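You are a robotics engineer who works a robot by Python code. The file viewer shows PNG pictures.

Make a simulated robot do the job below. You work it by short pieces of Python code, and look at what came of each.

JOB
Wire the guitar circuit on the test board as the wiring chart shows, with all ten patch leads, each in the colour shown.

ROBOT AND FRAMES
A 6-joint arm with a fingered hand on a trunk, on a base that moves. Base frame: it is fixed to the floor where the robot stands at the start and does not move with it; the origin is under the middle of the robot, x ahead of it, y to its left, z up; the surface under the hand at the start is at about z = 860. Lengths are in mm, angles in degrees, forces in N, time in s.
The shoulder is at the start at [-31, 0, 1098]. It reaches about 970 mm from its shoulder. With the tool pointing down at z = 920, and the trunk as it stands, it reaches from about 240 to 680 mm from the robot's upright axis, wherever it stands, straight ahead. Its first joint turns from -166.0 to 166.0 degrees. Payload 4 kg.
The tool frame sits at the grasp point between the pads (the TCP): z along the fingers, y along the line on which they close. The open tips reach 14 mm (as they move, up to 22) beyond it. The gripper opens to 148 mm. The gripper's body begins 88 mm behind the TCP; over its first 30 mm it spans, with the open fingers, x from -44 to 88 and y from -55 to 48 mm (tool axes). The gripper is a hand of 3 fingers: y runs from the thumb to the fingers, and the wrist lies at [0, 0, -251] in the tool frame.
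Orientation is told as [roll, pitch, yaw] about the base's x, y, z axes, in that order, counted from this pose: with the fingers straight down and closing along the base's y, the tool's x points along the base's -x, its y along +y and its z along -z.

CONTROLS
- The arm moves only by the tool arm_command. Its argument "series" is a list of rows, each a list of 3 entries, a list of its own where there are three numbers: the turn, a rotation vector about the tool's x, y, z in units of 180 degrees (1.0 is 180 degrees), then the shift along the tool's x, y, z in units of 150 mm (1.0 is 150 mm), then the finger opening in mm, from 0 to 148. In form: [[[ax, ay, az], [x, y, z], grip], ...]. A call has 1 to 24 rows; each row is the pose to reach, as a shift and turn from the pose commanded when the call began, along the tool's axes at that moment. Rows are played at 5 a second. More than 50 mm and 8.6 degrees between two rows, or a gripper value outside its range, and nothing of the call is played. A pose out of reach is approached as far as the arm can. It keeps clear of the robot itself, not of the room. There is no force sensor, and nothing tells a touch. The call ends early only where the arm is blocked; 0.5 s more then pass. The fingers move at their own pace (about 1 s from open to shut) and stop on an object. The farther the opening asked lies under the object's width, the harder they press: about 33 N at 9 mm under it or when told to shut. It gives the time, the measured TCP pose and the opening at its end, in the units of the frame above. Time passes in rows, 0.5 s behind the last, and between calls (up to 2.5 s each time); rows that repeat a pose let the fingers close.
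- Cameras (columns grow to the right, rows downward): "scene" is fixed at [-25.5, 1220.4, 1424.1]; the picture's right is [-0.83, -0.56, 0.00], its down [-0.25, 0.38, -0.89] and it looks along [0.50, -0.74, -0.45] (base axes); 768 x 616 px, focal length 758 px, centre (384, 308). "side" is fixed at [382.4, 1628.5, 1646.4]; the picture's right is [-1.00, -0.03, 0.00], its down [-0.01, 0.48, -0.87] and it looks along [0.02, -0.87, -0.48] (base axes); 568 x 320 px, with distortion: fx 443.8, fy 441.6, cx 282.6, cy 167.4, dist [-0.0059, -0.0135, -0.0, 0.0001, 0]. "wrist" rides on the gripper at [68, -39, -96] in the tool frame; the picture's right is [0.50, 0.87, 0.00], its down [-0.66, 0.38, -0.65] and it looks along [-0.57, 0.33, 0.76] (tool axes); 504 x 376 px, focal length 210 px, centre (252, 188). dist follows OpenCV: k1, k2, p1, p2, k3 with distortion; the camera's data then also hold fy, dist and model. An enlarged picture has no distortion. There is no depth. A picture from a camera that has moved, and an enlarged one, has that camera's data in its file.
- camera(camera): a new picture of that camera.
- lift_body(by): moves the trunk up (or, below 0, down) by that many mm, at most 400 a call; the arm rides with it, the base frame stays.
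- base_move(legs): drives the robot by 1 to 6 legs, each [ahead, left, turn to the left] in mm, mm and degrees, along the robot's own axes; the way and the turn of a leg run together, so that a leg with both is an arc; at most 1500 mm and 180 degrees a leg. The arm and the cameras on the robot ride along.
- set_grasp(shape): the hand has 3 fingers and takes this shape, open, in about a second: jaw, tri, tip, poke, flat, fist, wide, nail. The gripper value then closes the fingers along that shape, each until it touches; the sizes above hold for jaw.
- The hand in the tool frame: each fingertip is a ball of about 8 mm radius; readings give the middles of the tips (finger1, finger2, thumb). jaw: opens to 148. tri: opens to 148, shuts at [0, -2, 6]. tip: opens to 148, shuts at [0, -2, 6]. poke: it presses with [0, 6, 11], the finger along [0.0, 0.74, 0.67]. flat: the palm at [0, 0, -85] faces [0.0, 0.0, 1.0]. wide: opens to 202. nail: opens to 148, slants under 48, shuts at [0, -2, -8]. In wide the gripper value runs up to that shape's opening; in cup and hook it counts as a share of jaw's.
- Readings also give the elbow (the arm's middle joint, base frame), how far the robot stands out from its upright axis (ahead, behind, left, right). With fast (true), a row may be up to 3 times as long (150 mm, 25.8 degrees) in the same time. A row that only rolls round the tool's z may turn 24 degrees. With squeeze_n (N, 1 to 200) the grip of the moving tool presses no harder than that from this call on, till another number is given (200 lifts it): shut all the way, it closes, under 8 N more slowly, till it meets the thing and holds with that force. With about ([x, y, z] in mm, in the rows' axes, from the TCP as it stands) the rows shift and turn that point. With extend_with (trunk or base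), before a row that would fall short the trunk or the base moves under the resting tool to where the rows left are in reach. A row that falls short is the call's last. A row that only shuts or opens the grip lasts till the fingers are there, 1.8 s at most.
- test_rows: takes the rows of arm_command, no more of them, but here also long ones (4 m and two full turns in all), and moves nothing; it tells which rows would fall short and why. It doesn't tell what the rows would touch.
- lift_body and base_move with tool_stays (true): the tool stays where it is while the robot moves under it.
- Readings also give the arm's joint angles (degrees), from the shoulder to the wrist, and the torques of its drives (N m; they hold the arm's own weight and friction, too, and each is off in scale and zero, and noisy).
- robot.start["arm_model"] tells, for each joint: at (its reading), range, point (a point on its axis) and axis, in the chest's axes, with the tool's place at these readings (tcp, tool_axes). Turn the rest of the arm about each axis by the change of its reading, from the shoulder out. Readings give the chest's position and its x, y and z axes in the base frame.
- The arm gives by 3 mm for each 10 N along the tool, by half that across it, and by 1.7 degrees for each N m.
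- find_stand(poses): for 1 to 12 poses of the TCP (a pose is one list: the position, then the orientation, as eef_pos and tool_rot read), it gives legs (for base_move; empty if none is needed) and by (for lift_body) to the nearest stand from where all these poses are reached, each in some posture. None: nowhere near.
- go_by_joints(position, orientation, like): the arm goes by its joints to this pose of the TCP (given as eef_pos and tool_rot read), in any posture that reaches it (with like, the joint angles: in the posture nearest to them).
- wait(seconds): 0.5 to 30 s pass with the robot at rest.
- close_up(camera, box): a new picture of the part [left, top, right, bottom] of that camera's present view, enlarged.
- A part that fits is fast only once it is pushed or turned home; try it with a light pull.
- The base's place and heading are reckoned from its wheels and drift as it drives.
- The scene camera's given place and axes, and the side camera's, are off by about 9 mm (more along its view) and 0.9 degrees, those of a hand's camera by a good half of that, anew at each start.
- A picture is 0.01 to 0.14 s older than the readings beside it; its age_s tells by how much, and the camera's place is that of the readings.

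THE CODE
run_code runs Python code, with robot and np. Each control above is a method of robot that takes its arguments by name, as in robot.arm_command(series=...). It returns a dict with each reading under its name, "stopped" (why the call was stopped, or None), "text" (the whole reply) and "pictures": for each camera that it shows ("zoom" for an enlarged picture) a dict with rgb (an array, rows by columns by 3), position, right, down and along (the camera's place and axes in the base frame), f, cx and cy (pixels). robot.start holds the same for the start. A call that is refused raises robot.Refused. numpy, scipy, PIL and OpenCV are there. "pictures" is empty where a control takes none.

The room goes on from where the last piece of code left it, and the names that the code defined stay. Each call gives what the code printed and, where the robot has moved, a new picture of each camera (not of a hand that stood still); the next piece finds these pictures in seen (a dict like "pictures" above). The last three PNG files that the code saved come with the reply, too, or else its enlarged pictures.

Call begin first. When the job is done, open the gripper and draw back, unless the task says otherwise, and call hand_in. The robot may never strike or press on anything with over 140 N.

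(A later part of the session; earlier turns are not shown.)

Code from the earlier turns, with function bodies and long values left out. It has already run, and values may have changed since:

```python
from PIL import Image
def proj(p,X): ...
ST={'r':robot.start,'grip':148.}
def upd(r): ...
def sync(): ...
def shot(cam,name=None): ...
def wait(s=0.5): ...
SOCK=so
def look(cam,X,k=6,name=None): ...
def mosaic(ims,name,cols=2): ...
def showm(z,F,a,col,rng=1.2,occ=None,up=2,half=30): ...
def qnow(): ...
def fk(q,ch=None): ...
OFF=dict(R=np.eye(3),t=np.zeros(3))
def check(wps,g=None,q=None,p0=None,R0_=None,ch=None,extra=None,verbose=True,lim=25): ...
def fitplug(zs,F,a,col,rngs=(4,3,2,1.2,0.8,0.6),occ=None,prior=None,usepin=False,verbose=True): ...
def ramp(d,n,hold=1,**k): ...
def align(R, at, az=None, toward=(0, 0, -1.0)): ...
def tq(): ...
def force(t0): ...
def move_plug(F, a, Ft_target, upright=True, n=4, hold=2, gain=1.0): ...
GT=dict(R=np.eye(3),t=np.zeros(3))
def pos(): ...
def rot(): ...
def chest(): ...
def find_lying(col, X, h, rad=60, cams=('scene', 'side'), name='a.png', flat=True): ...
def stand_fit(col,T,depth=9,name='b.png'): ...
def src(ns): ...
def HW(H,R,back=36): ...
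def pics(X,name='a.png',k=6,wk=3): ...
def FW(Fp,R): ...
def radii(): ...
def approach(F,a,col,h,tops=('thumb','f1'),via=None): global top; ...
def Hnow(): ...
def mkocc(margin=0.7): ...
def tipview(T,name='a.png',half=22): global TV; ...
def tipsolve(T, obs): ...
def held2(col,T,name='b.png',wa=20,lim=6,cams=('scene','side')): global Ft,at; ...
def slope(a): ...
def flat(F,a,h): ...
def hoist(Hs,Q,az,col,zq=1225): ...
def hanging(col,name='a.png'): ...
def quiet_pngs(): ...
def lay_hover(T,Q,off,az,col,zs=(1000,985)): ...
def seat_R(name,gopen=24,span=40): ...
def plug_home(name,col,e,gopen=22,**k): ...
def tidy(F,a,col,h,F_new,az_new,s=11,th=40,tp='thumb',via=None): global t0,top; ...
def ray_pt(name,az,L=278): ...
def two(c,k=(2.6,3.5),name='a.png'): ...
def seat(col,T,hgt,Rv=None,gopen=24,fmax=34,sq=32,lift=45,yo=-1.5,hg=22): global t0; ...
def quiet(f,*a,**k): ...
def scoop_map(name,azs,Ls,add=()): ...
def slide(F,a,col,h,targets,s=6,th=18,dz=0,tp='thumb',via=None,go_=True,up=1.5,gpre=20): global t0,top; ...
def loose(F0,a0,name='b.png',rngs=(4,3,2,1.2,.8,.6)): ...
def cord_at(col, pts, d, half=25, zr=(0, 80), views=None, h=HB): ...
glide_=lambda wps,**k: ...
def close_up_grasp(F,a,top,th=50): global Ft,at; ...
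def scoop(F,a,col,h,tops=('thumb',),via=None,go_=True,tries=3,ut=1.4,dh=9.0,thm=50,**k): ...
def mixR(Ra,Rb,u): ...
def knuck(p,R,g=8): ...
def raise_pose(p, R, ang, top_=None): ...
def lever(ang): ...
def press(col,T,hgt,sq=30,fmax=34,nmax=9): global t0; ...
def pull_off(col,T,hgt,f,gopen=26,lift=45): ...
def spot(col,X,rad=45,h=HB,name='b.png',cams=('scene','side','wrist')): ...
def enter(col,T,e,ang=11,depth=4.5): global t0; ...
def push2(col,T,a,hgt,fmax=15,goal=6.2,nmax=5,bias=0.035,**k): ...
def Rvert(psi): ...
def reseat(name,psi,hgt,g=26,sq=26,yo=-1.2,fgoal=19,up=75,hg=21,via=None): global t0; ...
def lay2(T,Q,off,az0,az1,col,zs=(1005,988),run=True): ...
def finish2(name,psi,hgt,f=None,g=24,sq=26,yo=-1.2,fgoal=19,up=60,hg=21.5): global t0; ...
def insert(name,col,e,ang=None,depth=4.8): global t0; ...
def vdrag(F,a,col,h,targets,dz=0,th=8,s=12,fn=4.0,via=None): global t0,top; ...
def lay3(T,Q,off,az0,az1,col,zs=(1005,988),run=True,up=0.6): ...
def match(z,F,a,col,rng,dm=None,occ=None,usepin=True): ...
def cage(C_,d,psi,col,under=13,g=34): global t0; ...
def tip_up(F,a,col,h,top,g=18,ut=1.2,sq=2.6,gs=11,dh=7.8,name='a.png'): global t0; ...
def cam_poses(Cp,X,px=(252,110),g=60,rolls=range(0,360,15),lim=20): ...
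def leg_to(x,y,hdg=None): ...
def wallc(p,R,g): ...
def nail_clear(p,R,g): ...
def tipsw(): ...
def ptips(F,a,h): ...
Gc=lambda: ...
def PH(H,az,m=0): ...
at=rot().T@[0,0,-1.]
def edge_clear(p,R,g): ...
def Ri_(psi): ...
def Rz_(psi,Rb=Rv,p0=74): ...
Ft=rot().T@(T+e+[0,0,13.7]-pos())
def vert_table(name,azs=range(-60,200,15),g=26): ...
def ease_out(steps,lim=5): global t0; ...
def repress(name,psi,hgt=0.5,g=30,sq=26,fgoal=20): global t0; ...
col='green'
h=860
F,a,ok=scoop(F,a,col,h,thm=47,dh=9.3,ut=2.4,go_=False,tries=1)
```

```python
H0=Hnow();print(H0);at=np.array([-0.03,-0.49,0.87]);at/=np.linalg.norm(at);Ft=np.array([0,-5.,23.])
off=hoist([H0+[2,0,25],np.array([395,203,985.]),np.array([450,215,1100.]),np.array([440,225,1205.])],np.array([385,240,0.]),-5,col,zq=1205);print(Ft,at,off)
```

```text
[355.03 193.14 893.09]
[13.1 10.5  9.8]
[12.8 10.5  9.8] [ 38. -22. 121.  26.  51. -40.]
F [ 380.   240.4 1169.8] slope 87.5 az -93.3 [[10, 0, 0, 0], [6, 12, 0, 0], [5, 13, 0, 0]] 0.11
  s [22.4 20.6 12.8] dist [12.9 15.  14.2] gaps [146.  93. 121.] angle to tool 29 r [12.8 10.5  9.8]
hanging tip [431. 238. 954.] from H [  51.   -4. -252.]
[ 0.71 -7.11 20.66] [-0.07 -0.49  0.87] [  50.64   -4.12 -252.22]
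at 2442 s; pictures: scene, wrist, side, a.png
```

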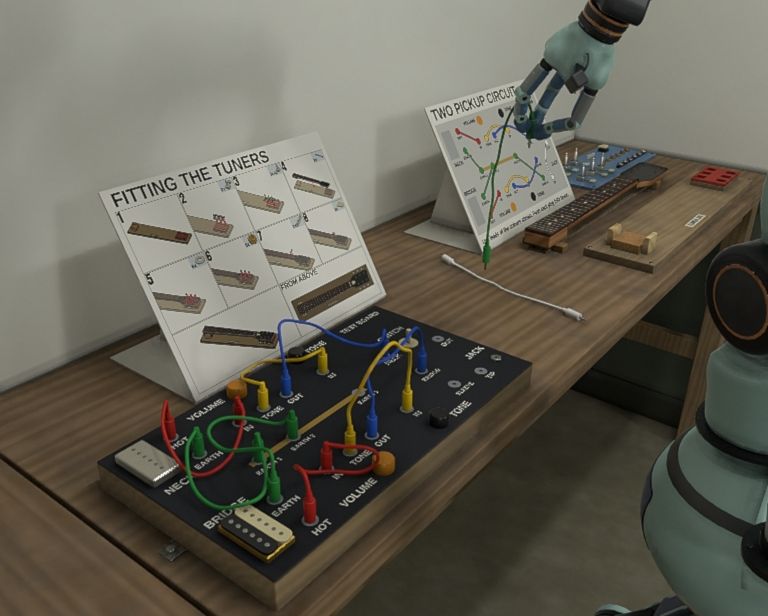

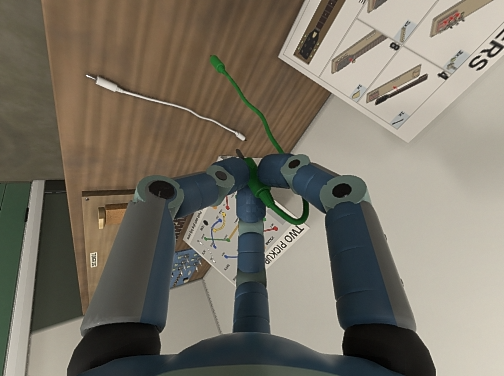

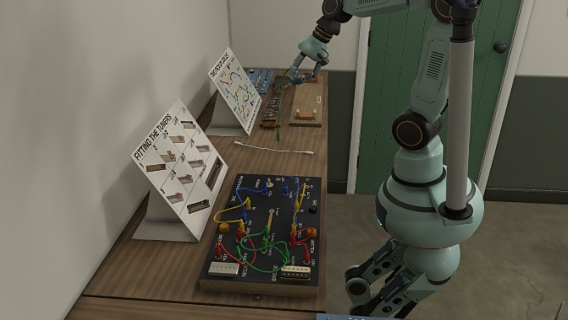

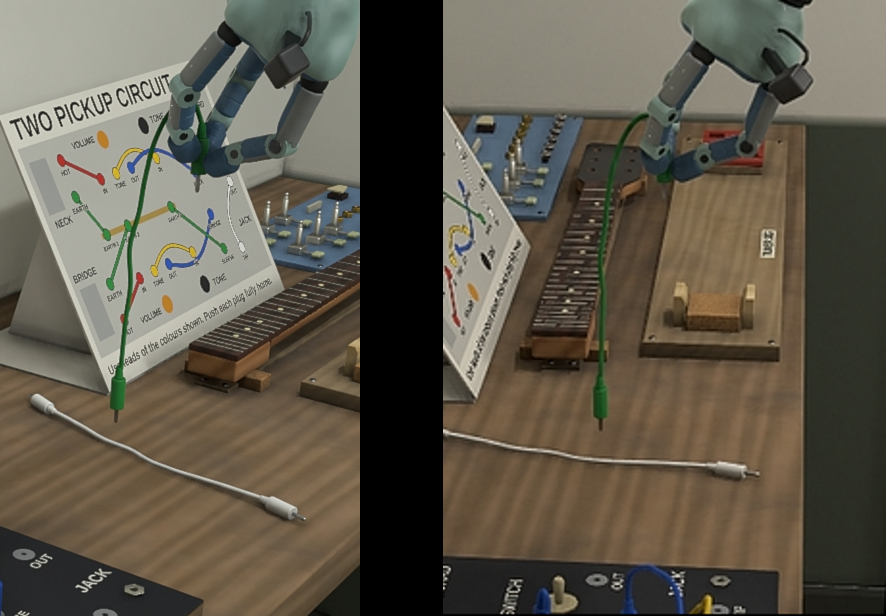

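```python
T=SOCK['SLEEVE'];Q=np.array([400,215,860.])
ok=lay3(T,Q,off,-5,-12,col,run=False);print(ok)
if ok: F,a,e,ok=lay3(T,Q,off,-5,-12,col,run=True);print(e,ok,radii())
```

```text
0 q [ 45. -20. 132.  36.  43. -52.]  {}
1 q [ 44. -18. 135.  39.  39. -56.]  {}
2 q [ 39. -20. 139.  39.  35. -52.]  {}
3 q [ 25. -22. 146.  34.  23. -38.] {'j3'} {}
4 q [  2. -13. 147.  -4.  18.  17.] {'j3'} {}
5 q [ -8. -12. 140.  -9.  32.  33.]  {}
6 q [-15.  -9. 140. -15.  31.  46.]  {}
7 q [-24.  -8. 145. -43.  22.  82.] {'j3'} {}
8 q [-28.  -3. 152. -94.  22. 136.] {'j3'} {'board': 25}
False
at 2442 s; pictures: none, as the robot has not moved
```

```python
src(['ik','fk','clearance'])
print({k:v for k,v in ST.items() if 'chest' in k or 'trunk' in k or 'lift' in k});print(list(ST.keys()))
for psi in(-60,-45,-35,-25,15,30,45,60,75):
    R=align(rot(),at,psi);ok,c,q=check([HW(T+[0,-60,170],R),FW(T+[0,0,5],R)],g=8,verbose=False);ok2,c2,q2=check([(T+[0,0,25],Rvert(psi))],g=24,q=q,p0=FW(T+[0,0,5],R)[0],R0_=R,verbose=False)
    print(psi,ok,q.round(0),{k:round(v) for k,v in c.items() if v<20},ok2,q2.round(0))
```

```text
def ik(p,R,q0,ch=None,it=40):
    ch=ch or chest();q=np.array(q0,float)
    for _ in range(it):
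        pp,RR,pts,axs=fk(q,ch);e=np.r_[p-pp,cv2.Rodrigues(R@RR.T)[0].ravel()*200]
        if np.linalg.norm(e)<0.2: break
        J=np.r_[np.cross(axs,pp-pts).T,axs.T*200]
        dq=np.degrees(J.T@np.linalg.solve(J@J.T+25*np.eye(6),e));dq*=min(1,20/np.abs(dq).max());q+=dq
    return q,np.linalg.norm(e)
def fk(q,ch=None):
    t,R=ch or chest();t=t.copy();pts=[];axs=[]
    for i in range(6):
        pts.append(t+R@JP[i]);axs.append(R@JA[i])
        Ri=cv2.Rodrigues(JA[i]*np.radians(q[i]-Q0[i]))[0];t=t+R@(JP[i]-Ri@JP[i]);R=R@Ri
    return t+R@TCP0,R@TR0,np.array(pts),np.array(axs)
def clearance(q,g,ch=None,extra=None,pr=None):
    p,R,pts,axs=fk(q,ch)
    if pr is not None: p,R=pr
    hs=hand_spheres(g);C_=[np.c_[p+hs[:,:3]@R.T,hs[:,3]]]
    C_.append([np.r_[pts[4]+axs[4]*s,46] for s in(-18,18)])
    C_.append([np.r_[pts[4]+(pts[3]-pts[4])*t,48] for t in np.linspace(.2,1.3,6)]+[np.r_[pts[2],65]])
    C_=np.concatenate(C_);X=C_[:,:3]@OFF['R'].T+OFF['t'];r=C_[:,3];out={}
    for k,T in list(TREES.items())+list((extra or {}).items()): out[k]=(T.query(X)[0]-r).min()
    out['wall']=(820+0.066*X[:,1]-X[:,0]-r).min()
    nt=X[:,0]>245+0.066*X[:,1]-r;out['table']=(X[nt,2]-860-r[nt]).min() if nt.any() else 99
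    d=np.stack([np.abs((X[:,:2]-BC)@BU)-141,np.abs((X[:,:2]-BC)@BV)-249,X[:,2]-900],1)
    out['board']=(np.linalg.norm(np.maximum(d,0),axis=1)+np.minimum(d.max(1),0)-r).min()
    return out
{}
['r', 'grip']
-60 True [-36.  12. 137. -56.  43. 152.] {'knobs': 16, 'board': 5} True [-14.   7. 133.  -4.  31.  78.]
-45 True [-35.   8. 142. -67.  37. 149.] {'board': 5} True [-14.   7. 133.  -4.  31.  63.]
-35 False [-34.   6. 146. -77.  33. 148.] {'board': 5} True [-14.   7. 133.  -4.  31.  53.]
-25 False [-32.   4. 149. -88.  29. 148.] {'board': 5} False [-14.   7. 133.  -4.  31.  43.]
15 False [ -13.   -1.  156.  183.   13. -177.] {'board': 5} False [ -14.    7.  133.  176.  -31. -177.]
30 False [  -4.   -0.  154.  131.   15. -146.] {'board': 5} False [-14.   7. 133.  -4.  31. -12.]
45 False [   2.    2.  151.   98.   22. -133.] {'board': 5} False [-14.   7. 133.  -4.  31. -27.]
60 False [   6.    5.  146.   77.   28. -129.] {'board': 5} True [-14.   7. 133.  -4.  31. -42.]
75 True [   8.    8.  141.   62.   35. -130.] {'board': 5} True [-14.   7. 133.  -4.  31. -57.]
at 2442 s; pictures: none, as the robot has not moved
```

```python
t_,R_=chest();print(t_,R_.round(2),fk(qnow())[2][1].round(0),robot.start.get('chest'));print([k for k in ST['r'].keys()])
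for dz in(50,100,150,200):
  for psi in(-25,-12,0):
    R=align(rot(),at,psi);ok,c,q=check([HW(T+[0,-60,170],R),FW(T+[0,0,5],R)],g=8,ch=(t_+[0,0,dz],R_),verbose=False);print(dz,psi,ok,q.round(0))
for dx in(-40,-70,-100):
    psi=-12;R=align(rot(),at,psi);ok,c,q=check([HW(T+[0,-60,170],R),FW(T+[0,0,5],R)],g=8,ch=(t_+[dx,0,0],R_),verbose=False);print('dx',dx,psi,ok,q.round(0))
```

```text
[ -19.86  397.8  1105.07] [[ 0.99 -0.01  0.15]
 [ 0.01  1.    0.  ]
 [-0.15 -0.    0.99]] [  10.  398. 1100.] None
['stopped', 'text', 't', 'eef_pos', 'tool_rot', 'finger_gap', 'shape', 'fingertips', 'joint angles', 'joint torques', 'elbow', "joints allow a turn about the tool's z of", 'trunk travel left (down, up)', 'robot x, y, heading', 'stands out', 'chest position', 'chest axes', 'pictures']
50 -25 False [ -31.   15.  150. -109.   30.  171.]
50 -12 False [ -26.   13.  154. -130.   29.  175.]
50 0 False [ -21.   12.  156. -151.   28.  179.]
100 -25 False [ -30.   26.  149. -124.   35.  188.]
100 -12 False [ -26.   25.  152. -143.   36.  189.]
100 0 False [-20.  25. 155.  20. -38.   8.]
150 -25 False [-29.  37. 146.  47. -40.  18.]
150 -12 False [ -25.   37.  150.  211.   44. -163.]
150 0 False [ -19.   37.  152.  197.   47. -167.]
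200 -25 False [ -29.   47.  143.  221.   44. -155.]
200 -12 False [ -24.   48.  146.  207.   50. -159.]
200 0 False [ -19.   48.  148.  195.   53. -165.]
dx -40 -12 False [ -23.    5.  147. -104.   20.  144.]
dx -70 -12 True [ -21.    8.  142. -100.   19.  138.]
dx -100 -12 True [-19.  10. 137. -95.  17. 131.]
at 2442 s; pictures: none, as the robot has not moved
```

```python
print(ST['r']['trunk travel left (down, up)'],ST['r']['robot x, y, heading'],ST['r']['stands out'])
for dz in(-60,-100,-140):
  for psi in(-25,-12):
    R=align(rot(),at,psi);ok,c,q=check([HW(T+[0,-60,170],R),FW(T+[0,0,5],R)],g=8,ch=(t_+[0,0,dz],R_),verbose=False);print(dz,psi,ok,q.round(0))
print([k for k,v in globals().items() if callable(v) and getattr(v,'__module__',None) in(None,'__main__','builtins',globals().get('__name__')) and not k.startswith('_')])
print(OFF)
```

```text
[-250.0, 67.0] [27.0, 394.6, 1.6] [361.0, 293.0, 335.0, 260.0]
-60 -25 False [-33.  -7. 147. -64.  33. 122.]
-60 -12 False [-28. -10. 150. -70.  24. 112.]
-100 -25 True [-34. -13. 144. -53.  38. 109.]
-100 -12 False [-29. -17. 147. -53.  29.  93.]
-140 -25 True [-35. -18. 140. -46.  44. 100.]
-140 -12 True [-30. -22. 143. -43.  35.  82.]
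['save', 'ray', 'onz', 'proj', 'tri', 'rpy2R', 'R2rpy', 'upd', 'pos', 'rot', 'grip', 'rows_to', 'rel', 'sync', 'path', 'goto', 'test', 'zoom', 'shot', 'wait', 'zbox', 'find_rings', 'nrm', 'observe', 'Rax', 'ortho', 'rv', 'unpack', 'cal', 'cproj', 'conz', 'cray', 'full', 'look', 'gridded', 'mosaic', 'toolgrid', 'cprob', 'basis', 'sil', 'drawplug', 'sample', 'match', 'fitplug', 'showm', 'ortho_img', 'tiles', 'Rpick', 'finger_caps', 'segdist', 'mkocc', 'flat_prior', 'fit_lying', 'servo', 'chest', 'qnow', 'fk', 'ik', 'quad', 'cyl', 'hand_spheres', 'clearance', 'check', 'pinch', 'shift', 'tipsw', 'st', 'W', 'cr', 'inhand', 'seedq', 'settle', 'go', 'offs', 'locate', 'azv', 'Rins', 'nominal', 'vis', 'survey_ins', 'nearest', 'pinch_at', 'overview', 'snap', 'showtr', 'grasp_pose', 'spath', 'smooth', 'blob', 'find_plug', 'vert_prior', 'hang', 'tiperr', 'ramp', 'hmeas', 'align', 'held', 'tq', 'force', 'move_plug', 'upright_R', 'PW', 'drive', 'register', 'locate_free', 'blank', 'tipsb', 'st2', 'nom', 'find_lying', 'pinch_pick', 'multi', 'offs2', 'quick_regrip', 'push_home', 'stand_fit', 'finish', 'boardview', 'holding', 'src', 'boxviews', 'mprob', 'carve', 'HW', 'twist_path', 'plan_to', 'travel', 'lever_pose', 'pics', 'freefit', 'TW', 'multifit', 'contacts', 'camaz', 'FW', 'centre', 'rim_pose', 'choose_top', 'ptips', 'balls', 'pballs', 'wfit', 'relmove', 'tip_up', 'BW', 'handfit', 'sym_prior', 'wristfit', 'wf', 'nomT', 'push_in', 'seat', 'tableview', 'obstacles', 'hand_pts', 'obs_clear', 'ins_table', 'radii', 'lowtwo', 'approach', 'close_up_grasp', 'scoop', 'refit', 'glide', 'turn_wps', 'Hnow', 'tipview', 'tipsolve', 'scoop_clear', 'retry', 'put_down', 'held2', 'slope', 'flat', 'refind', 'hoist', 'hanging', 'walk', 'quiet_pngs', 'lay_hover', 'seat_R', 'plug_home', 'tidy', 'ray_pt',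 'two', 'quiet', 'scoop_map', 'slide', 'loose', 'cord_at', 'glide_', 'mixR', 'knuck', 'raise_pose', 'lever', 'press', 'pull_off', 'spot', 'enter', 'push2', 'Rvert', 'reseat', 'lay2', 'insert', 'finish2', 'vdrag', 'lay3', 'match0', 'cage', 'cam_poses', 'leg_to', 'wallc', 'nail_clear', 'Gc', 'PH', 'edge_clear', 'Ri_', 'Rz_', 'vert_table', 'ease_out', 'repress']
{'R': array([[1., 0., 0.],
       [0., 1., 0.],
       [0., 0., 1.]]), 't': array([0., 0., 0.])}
at 2442 s; pictures: none, as the robot has not moved
```

```python
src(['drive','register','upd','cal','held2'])
im=Image.fromarray(shot('side')['rgb']).resize((1136,640));im.save('a.png')
```

```text
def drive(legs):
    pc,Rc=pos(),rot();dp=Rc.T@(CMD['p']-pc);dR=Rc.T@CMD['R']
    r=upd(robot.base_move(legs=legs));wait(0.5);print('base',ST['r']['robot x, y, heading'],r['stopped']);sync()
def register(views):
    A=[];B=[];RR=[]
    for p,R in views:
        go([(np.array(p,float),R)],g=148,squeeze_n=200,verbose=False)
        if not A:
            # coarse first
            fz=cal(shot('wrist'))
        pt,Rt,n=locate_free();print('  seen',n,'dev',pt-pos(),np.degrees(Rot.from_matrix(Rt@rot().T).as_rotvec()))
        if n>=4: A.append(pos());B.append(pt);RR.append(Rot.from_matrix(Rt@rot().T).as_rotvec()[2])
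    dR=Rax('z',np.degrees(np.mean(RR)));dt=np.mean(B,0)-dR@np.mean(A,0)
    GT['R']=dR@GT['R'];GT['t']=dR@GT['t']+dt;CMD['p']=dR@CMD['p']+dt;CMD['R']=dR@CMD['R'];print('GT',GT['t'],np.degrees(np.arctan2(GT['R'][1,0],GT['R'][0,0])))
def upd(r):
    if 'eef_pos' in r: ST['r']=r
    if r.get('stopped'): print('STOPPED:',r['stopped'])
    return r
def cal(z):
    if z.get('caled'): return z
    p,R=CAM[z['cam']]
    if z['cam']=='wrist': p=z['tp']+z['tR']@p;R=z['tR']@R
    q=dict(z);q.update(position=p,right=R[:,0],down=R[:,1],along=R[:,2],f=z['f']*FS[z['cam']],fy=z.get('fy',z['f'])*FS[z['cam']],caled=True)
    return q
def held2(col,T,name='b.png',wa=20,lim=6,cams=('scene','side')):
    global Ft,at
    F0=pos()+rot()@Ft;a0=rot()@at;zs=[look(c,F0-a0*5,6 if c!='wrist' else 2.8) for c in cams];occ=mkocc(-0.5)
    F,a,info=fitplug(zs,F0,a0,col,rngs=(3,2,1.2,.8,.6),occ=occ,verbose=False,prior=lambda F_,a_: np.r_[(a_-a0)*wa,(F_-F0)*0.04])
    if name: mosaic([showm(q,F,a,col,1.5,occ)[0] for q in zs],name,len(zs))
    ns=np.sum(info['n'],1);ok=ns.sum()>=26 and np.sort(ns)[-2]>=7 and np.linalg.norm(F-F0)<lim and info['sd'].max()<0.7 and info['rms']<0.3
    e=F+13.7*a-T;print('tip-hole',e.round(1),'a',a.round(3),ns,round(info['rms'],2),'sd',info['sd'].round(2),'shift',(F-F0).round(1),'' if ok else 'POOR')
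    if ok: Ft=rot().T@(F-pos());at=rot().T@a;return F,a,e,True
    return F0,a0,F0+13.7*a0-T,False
at 2443 s; pictures: a.png
```

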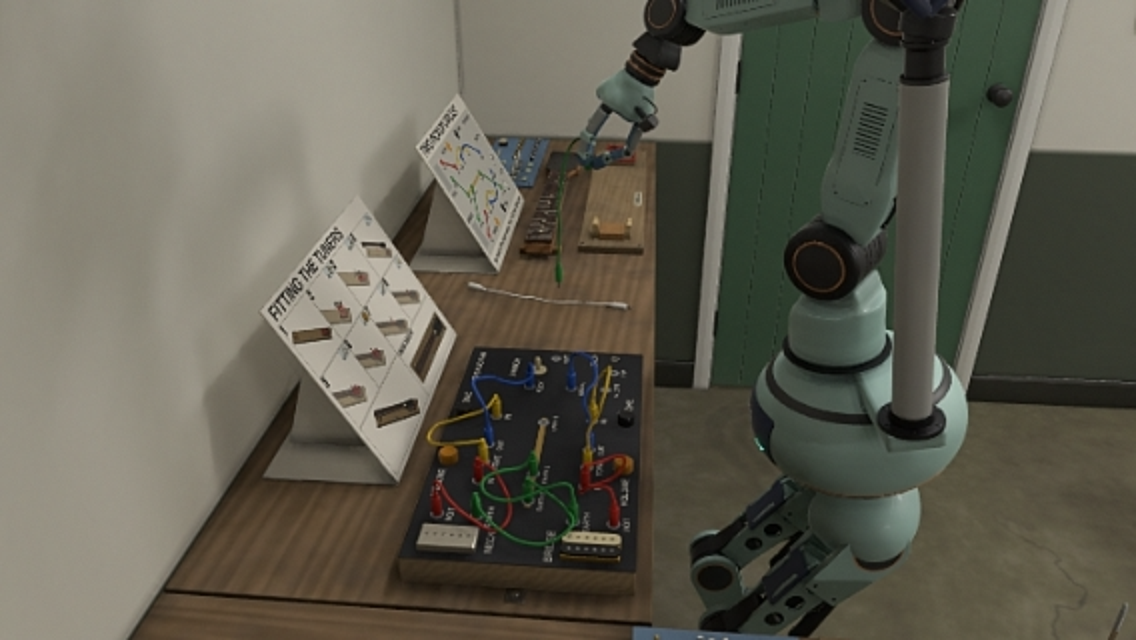

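```python
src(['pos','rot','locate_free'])
def fixedfit(name=None):
    F0_=pos()+rot()@Ft;a0=rot()@at;zs=[look(c,F0_-a0*5,6) for c in('scene','side')];occ=mkocc(-0.5)
    F_,a_,info=fitplug(zs,F0_,a0,col,rngs=(4,3,2,1.2,.8,.6),occ=occ,verbose=False,prior=lambda Fq,aq: np.r_[(aq-a0)*40,(Fq-F0_)*0.02])
    print('dev',(F_-F0_).round(2),np.sum(info['n'],1),round(info['rms'],2),info['sd'].round(2))
    if name: mosaic([showm(q,F_,a_,col,1.5,occ)[0] for q in zs],name,2)
    return F_-F0_
d0=fixedfit('a.png');p_0=pos().copy()
r=upd(robot.base_move(legs=[[-90,0,0]],tool_stays=True));wait(1.0);print(ST['r']['robot x, y, heading'],r['stopped'],pos()-p_0,radii());sync()
d1=fixedfit('b.png');print(d1-d0,GT)
```

```text
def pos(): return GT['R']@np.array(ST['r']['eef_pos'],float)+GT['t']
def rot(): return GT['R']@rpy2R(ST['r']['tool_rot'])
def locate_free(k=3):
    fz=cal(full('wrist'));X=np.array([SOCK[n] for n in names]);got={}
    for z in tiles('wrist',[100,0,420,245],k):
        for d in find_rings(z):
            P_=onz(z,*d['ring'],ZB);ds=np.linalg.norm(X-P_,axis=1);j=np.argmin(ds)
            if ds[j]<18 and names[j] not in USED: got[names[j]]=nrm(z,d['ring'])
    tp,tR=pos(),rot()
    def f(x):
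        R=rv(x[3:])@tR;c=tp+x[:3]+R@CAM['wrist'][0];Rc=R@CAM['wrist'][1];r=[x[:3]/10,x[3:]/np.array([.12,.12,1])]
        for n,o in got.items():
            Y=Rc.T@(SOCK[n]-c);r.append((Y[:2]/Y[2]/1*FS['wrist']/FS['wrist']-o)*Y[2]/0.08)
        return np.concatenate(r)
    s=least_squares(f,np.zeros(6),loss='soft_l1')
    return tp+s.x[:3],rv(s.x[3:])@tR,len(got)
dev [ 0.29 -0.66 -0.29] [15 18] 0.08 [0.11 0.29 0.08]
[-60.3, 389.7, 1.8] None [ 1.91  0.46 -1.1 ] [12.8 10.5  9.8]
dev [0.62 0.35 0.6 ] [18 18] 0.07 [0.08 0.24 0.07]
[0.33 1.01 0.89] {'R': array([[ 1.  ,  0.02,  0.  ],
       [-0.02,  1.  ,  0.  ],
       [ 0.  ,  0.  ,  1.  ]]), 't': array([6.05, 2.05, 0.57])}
at 2446 s; pictures: scene, wrist, side, a.png, b.png
```

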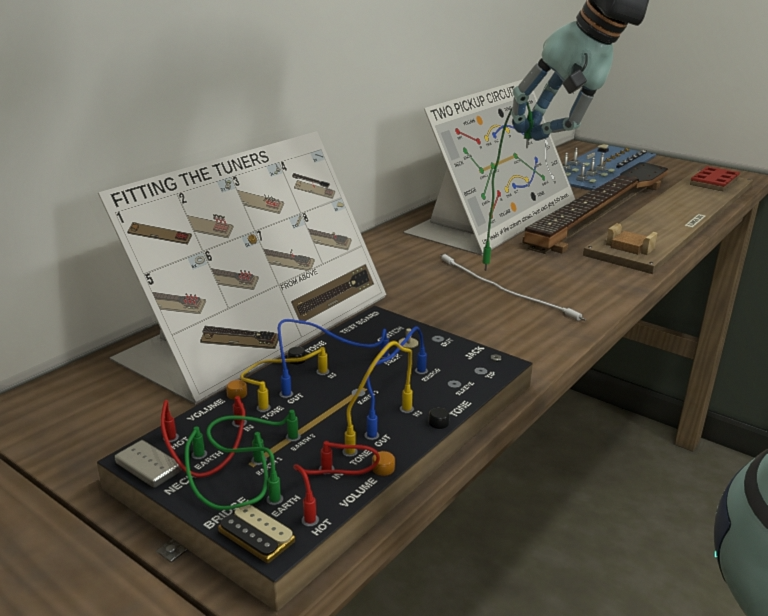

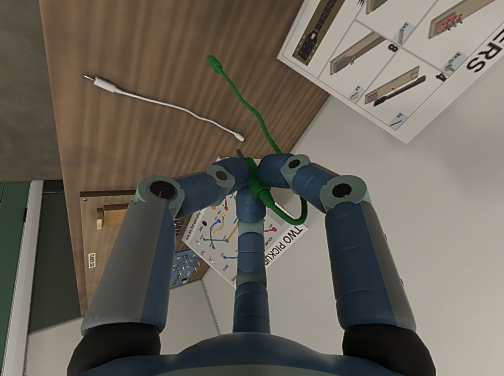

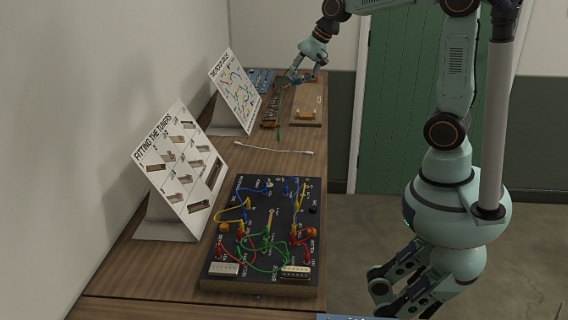

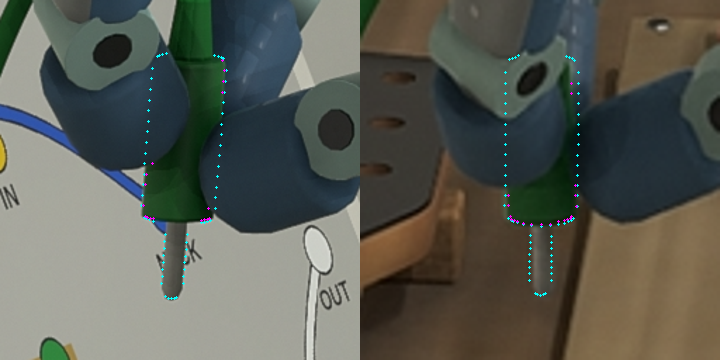

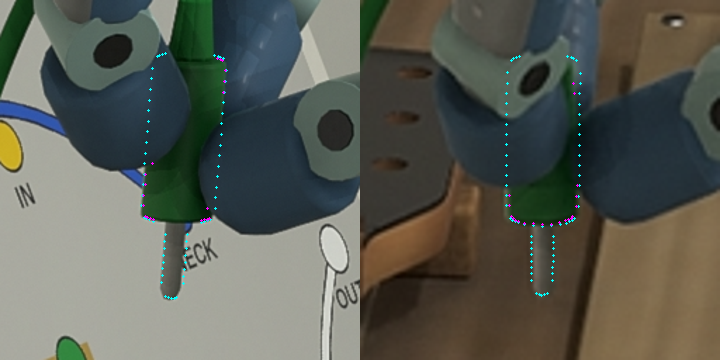

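```python
ok=lay3(T,Q,off,-5,-15,col,run=False);print(ok)
if ok: F,a,e,ok=lay3(T,Q,off,-5,-15,col,run=True);print(e,ok,radii())
```

```text
0 q [ 33. -10. 121.  29.  38. -37.]  {}
1 q [ 33.  -8. 123.  32.  34. -40.]  {}
2 q [ 28.  -9. 127.  31.  30. -37.]  {}
3 q [ 17.  -9. 133.  24.  20. -23.]  {}
4 q [  1.  -1. 132.  -5.  21.  20.]  {}
5 q [ -6.   0. 125.  -8.  35.  32.]  {}
6 q [-12.   2. 125. -12.  34.  43.]  {}
7 q [-18.   3. 131. -35.  25.  72.]  {}
8 q [-21.   6. 137. -81.  20. 120.]  {'board': 25}
True
tip-hole [ 0.8 -1.7 13.1] a [-0.02  0.01 -1.  ] [11  9] 0.14 sd [0.86 0.95 0.53] shift [ 0.8 -1.2  0.6] POOR
[ 0.33 -0.72 12.5 ] False [11.9 10.5 11.1]
at 2452 s; pictures: scene, wrist, side, b.png, a.png
```

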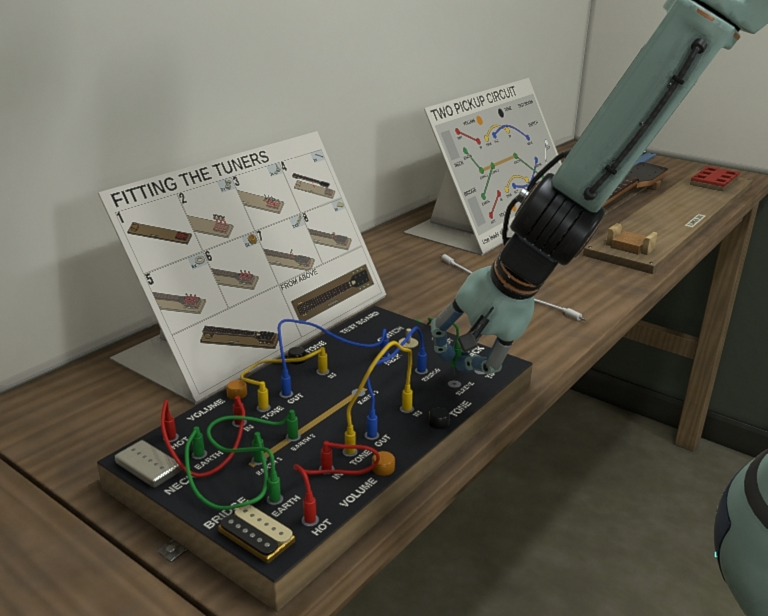

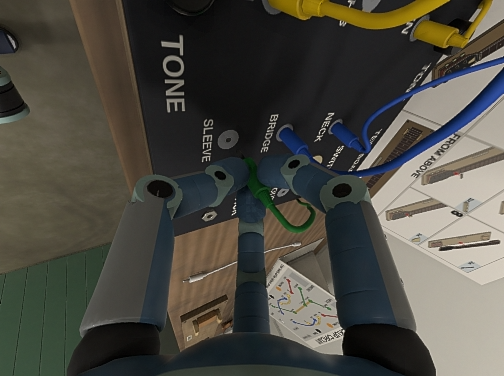

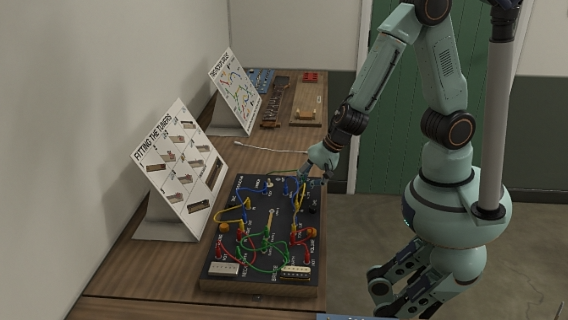

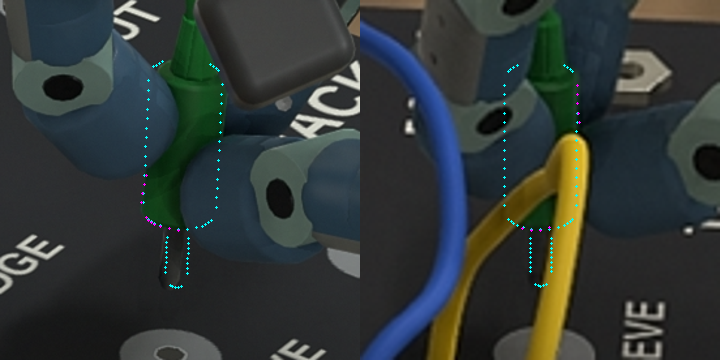

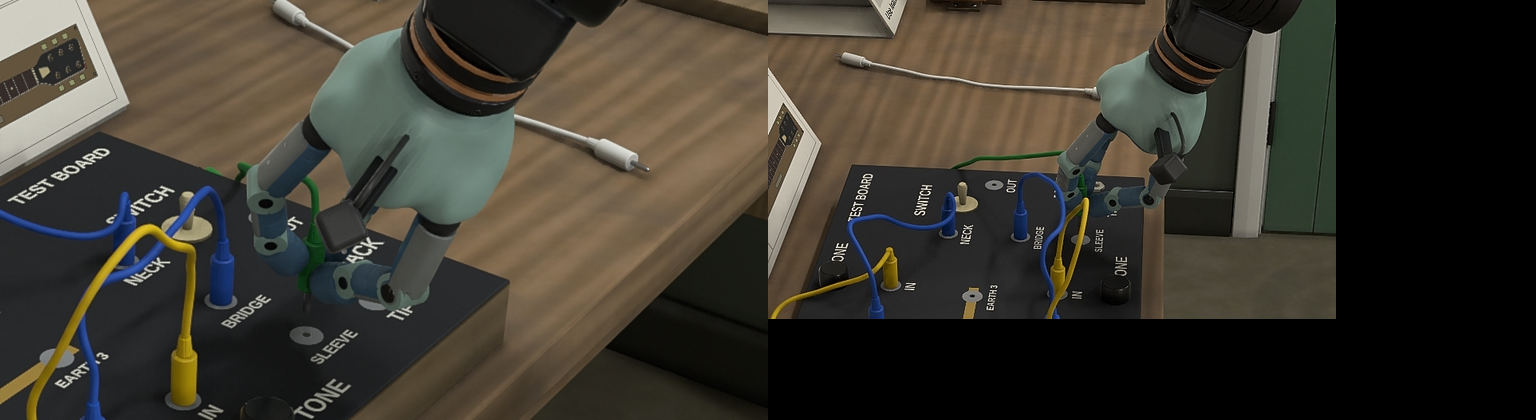

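```python
ramp([-0.8,1.2,-7.5],3,hold=2);print(radii());tipview(T,half=16)
```

```text
[12.7 11.8 10.1]
at 2453 s; pictures: scene, wrist, side, a.png
```

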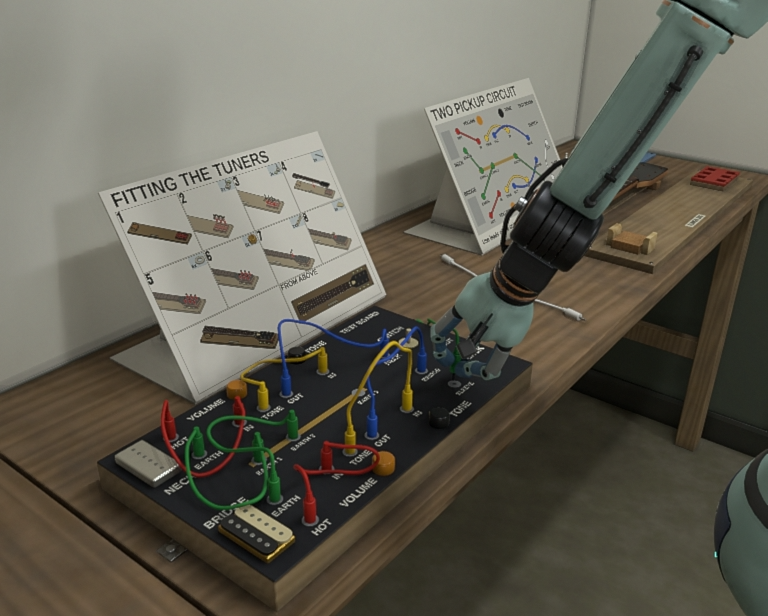

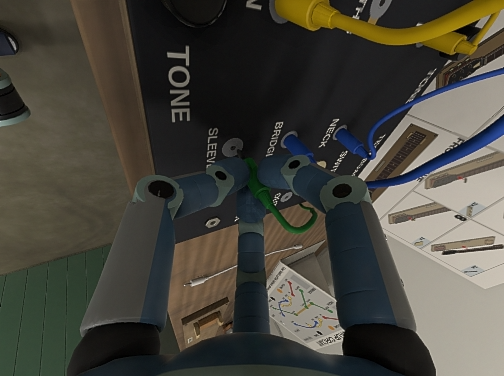

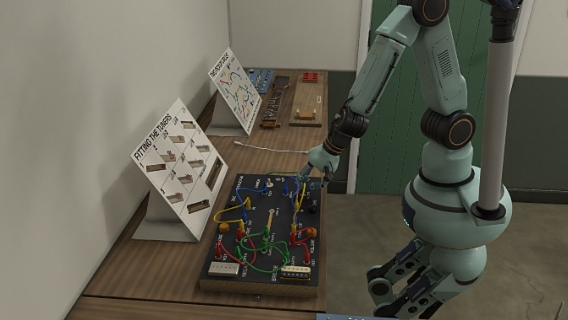

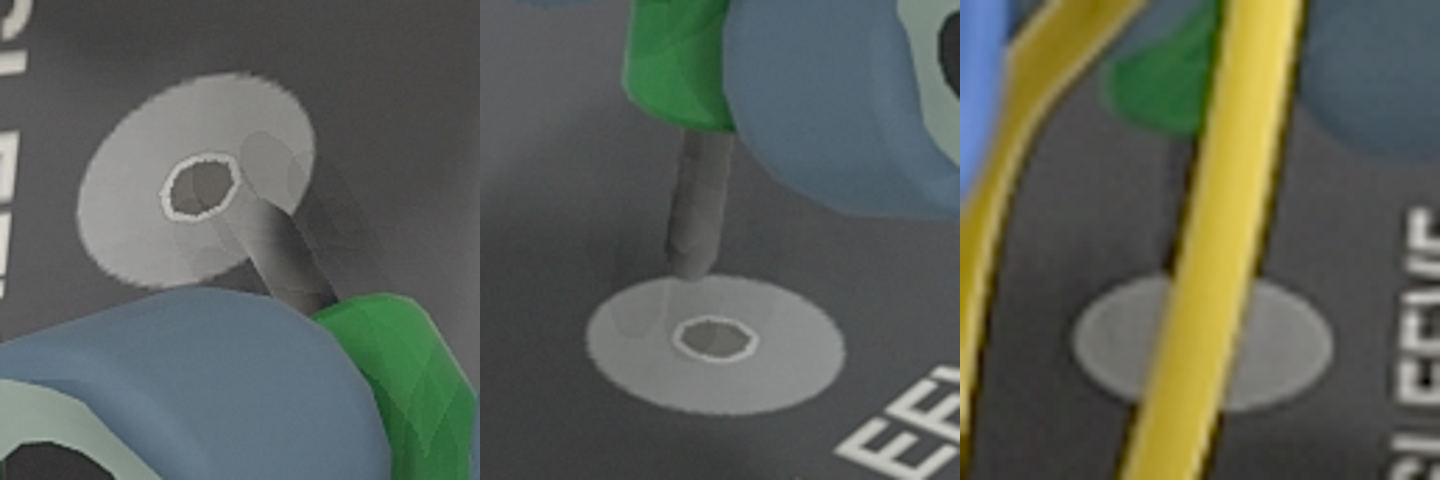

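```python
e=tipsolve(T,[(258-200,224-187),(690-715,255-339),(None,None)])
Ft=rot().T@(T+e-13.7*(rot()@at)-pos())
F,a,e2,ok=held2(col,T,name='b.png',wa=4,cams=('scene','side','wrist'));print(ok)
```

```text
tip-hole [0.9  2.28 5.39] [ 2.4 -0.9  2.5  0.7]
tip-hole [0.9 1.1 5.4] a [-0.    0.08 -1.  ] [11  9 12] 0.35 sd [0.32 0.85 0.16] shift [ 0.  -2.3 -0. ] POOR
False
at 2453 s; pictures: b.png
```

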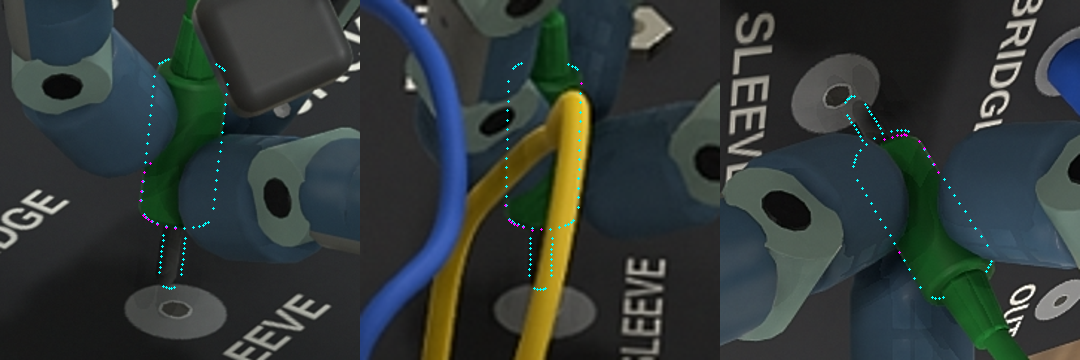

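```python
a=np.array([0.04,0.07,-1.]);a/=np.linalg.norm(a);at=rot().T@a;Ft=rot().T@(T+e-13.7*a-pos())
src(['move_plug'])
move_plug(pos()+rot()@Ft,a,T+[0,0,13.7+3.5],n=2,hold=3,upright=True);print(radii(),(pos()+rot()@(Ft+13.7*at)-T).round(1));tipview(T,half=16)
```

```text
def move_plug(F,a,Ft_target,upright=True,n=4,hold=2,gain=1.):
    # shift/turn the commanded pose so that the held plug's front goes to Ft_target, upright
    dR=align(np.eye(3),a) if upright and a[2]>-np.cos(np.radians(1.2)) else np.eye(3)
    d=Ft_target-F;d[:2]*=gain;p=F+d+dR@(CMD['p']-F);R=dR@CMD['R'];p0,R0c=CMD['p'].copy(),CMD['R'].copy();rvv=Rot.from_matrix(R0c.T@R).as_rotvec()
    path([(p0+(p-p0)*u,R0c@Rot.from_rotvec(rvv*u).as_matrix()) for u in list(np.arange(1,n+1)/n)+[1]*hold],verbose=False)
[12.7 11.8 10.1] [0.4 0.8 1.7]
at 2455 s; pictures: scene, wrist, side, a.png
```

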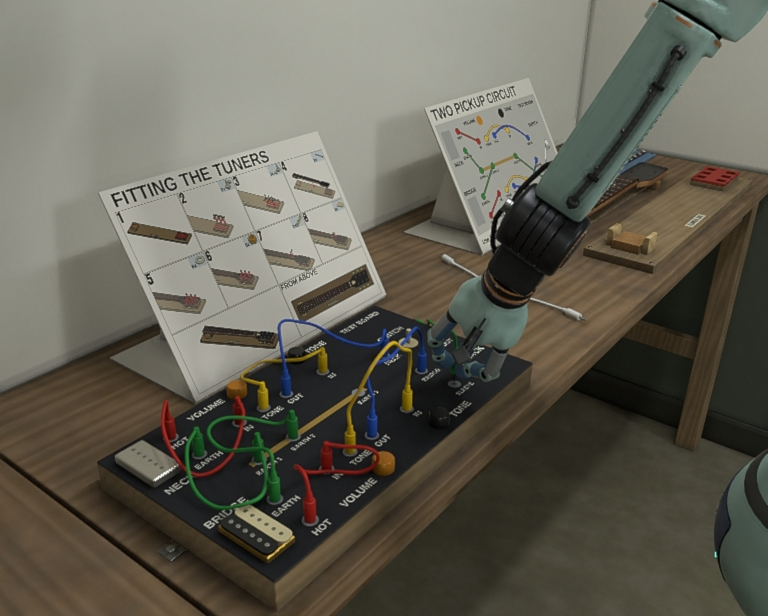

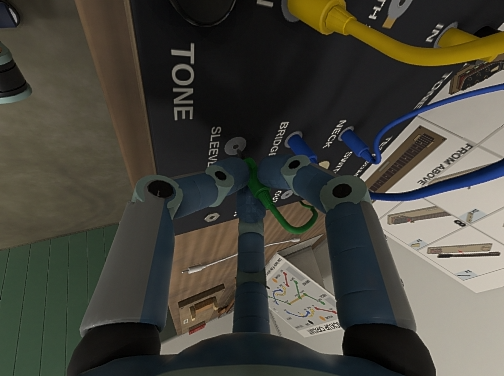

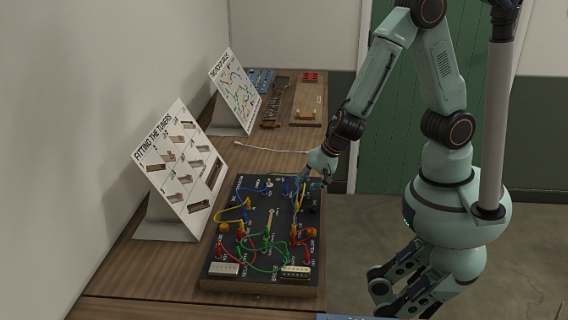

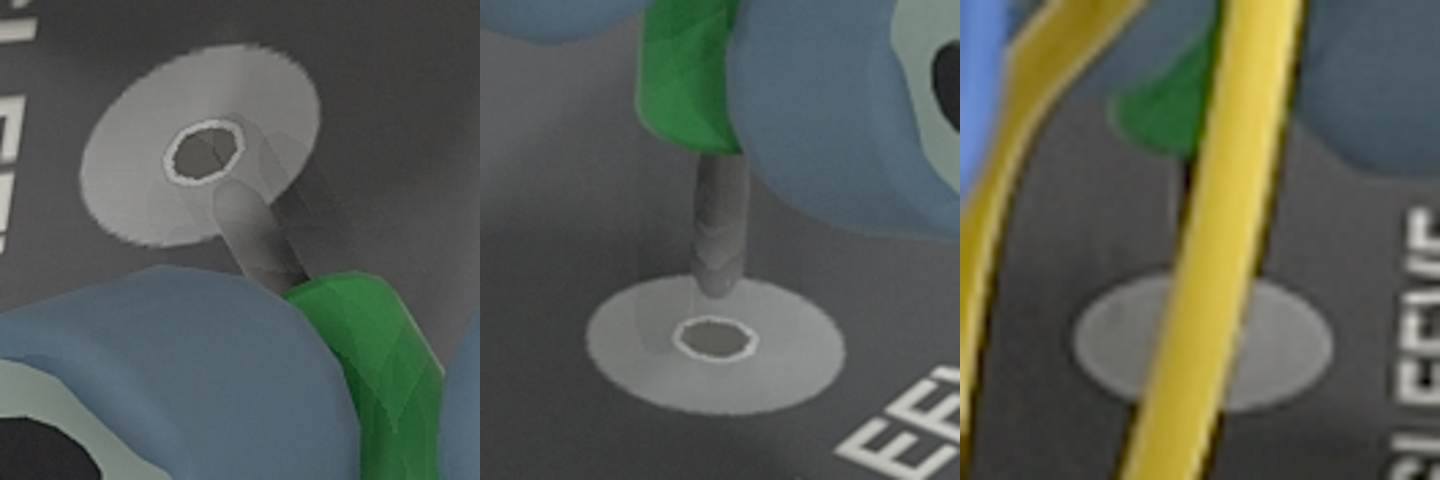

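```python
e=tipsolve(T,[(240-204,209-152),(717-715,273-339),(None,None)])
ramp((np.array([0,0,1.3])-e)*[.7,.7,1],1,hold=3);print(radii());tipview(T,half=16)
```

```text
tip-hole [ 1.41 -2.29  1.46] [-0.8  0.3 -0.8 -0.1]
[12.7 11.8 10.1]
at 2456 s; pictures: scene, wrist, side, a.png
```

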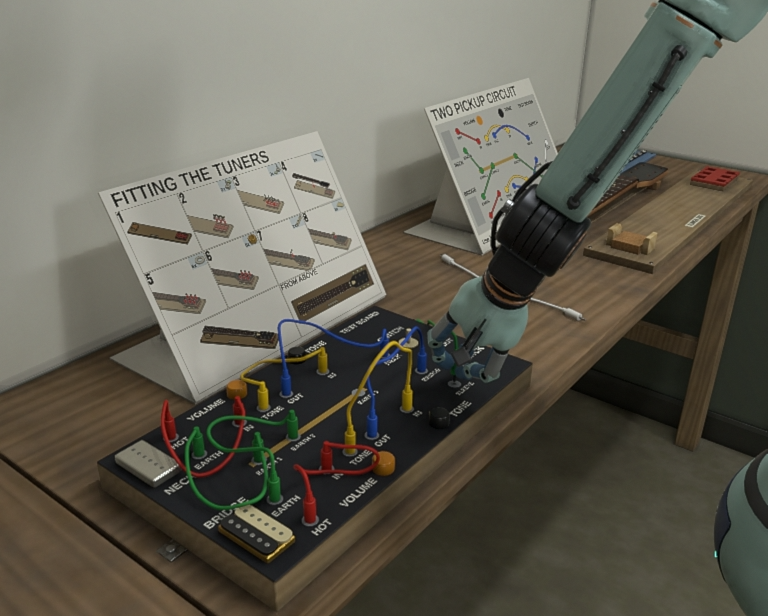

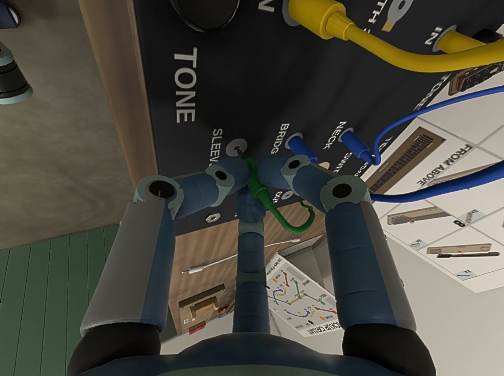

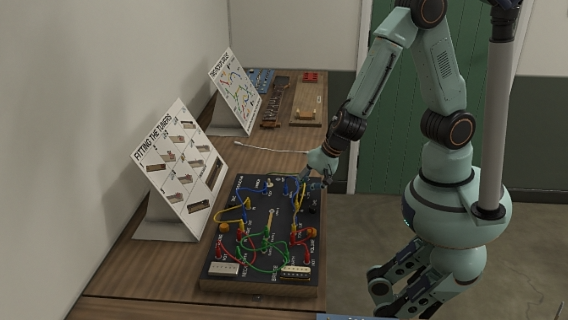

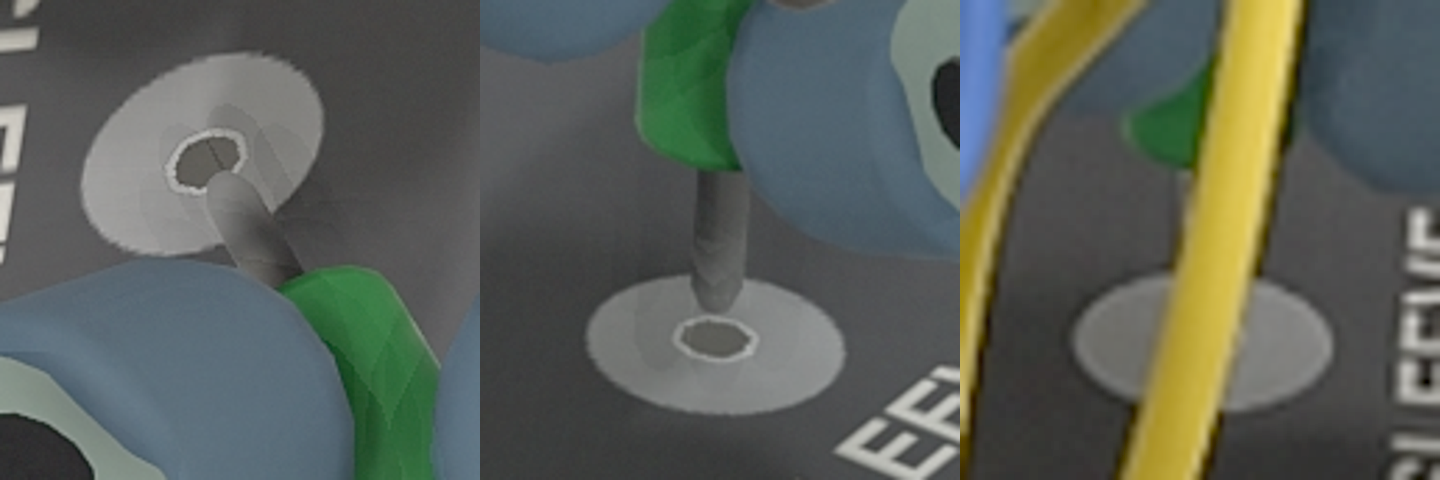

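```python
e=tipsolve(T,[(233-205,199-161),(717-715,290-339),(None,None)])
e=tipsolve(T,[(233-205,199-161),(717-715,290-339),(6,None)])
print((pos()+rot()@(Ft+13.7*at)-T).round(1))
z=look('side',T+[0,0,8],6);c=proj(z,T+[0,0,8]);im=Image.fromarray(z['rgb']).crop((int(c[0])-45,int(c[1])-55,int(c[0])+45,int(c[1])+40)).resize((900,950),Image.BICUBIC);Image.fromarray((255*(np.array(im)/255.)**0.55).astype(np.uint8)).save('a.png');print((proj(z,T)-[int(c[0])-45,int(c[1])-55])*10,(proj(z,T+[1,0,0])-proj(z,T))*10,(proj(z,T+[0,0,13.7])-proj(z,T))*10)
```

```text
tip-hole [ 0.54 -0.56  1.38] [-2.1  0.9 -2.2 -0.4]
tip-hole [-0.21  0.8   2.56] [-3.6 -1.3 -1.3 -2.7 -1.1]
[-1.   2.8  3.1]
[453.49 687.96] [-19.52  -0.24] [   5.82 -226.45]
at 2456 s; pictures: a.png
```

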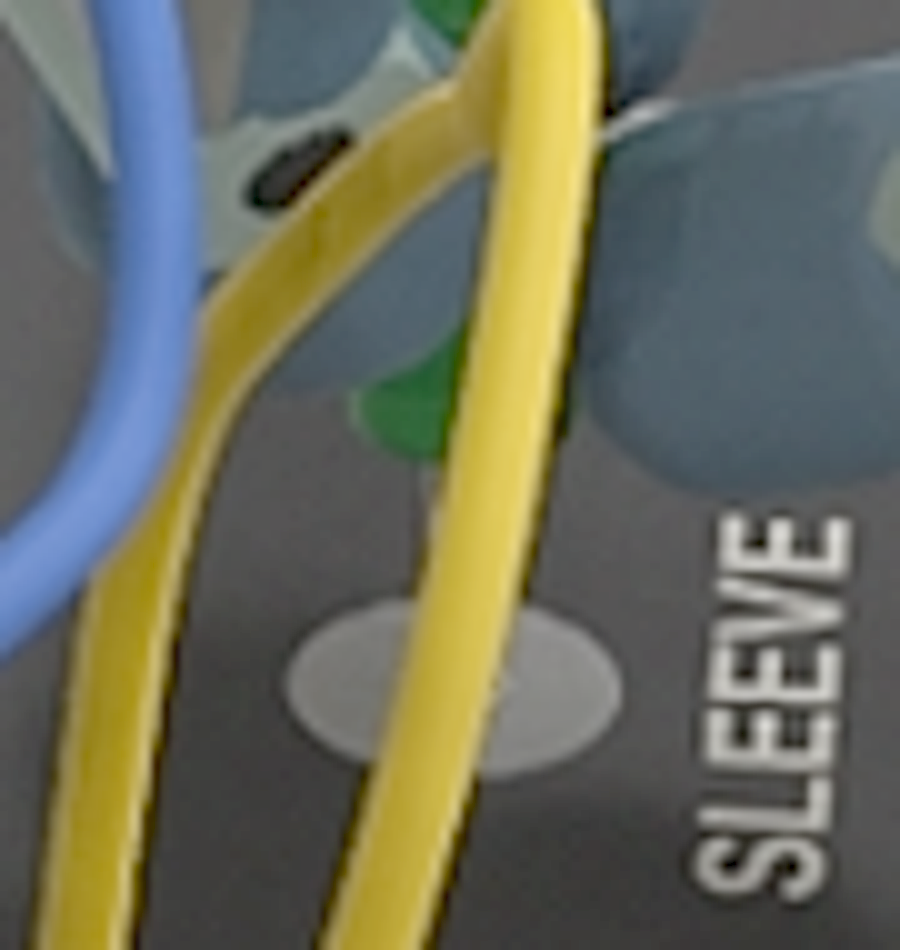

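```python
e=np.array([-0.1,0.4,2.2]);Ft=rot().T@(T+e+[0,0,13.7]-pos())
t0=tq();ramp([0,-0.2,-e[2]-4.8],2,hold=1);f=force(t0);print(f.round(1),radii(),(pos()+rot()@Ft-T).round(1))
Fs,a2,info=stand_fit(col,T,4,name='b.png');tipview(T,half=24)
```

```text
[ 2.1 -0.6  0.4] [12.7 12.7 10.1] [-0.7 -1.8  8.4]
  standing: front height 10.86 a [-0.01 -0.   -1.  ] [[0, 0, 0, 0], [1, 5, 0, 0]] 0.12
at 2457 s; pictures: scene, wrist, side, b.png, a.png
```

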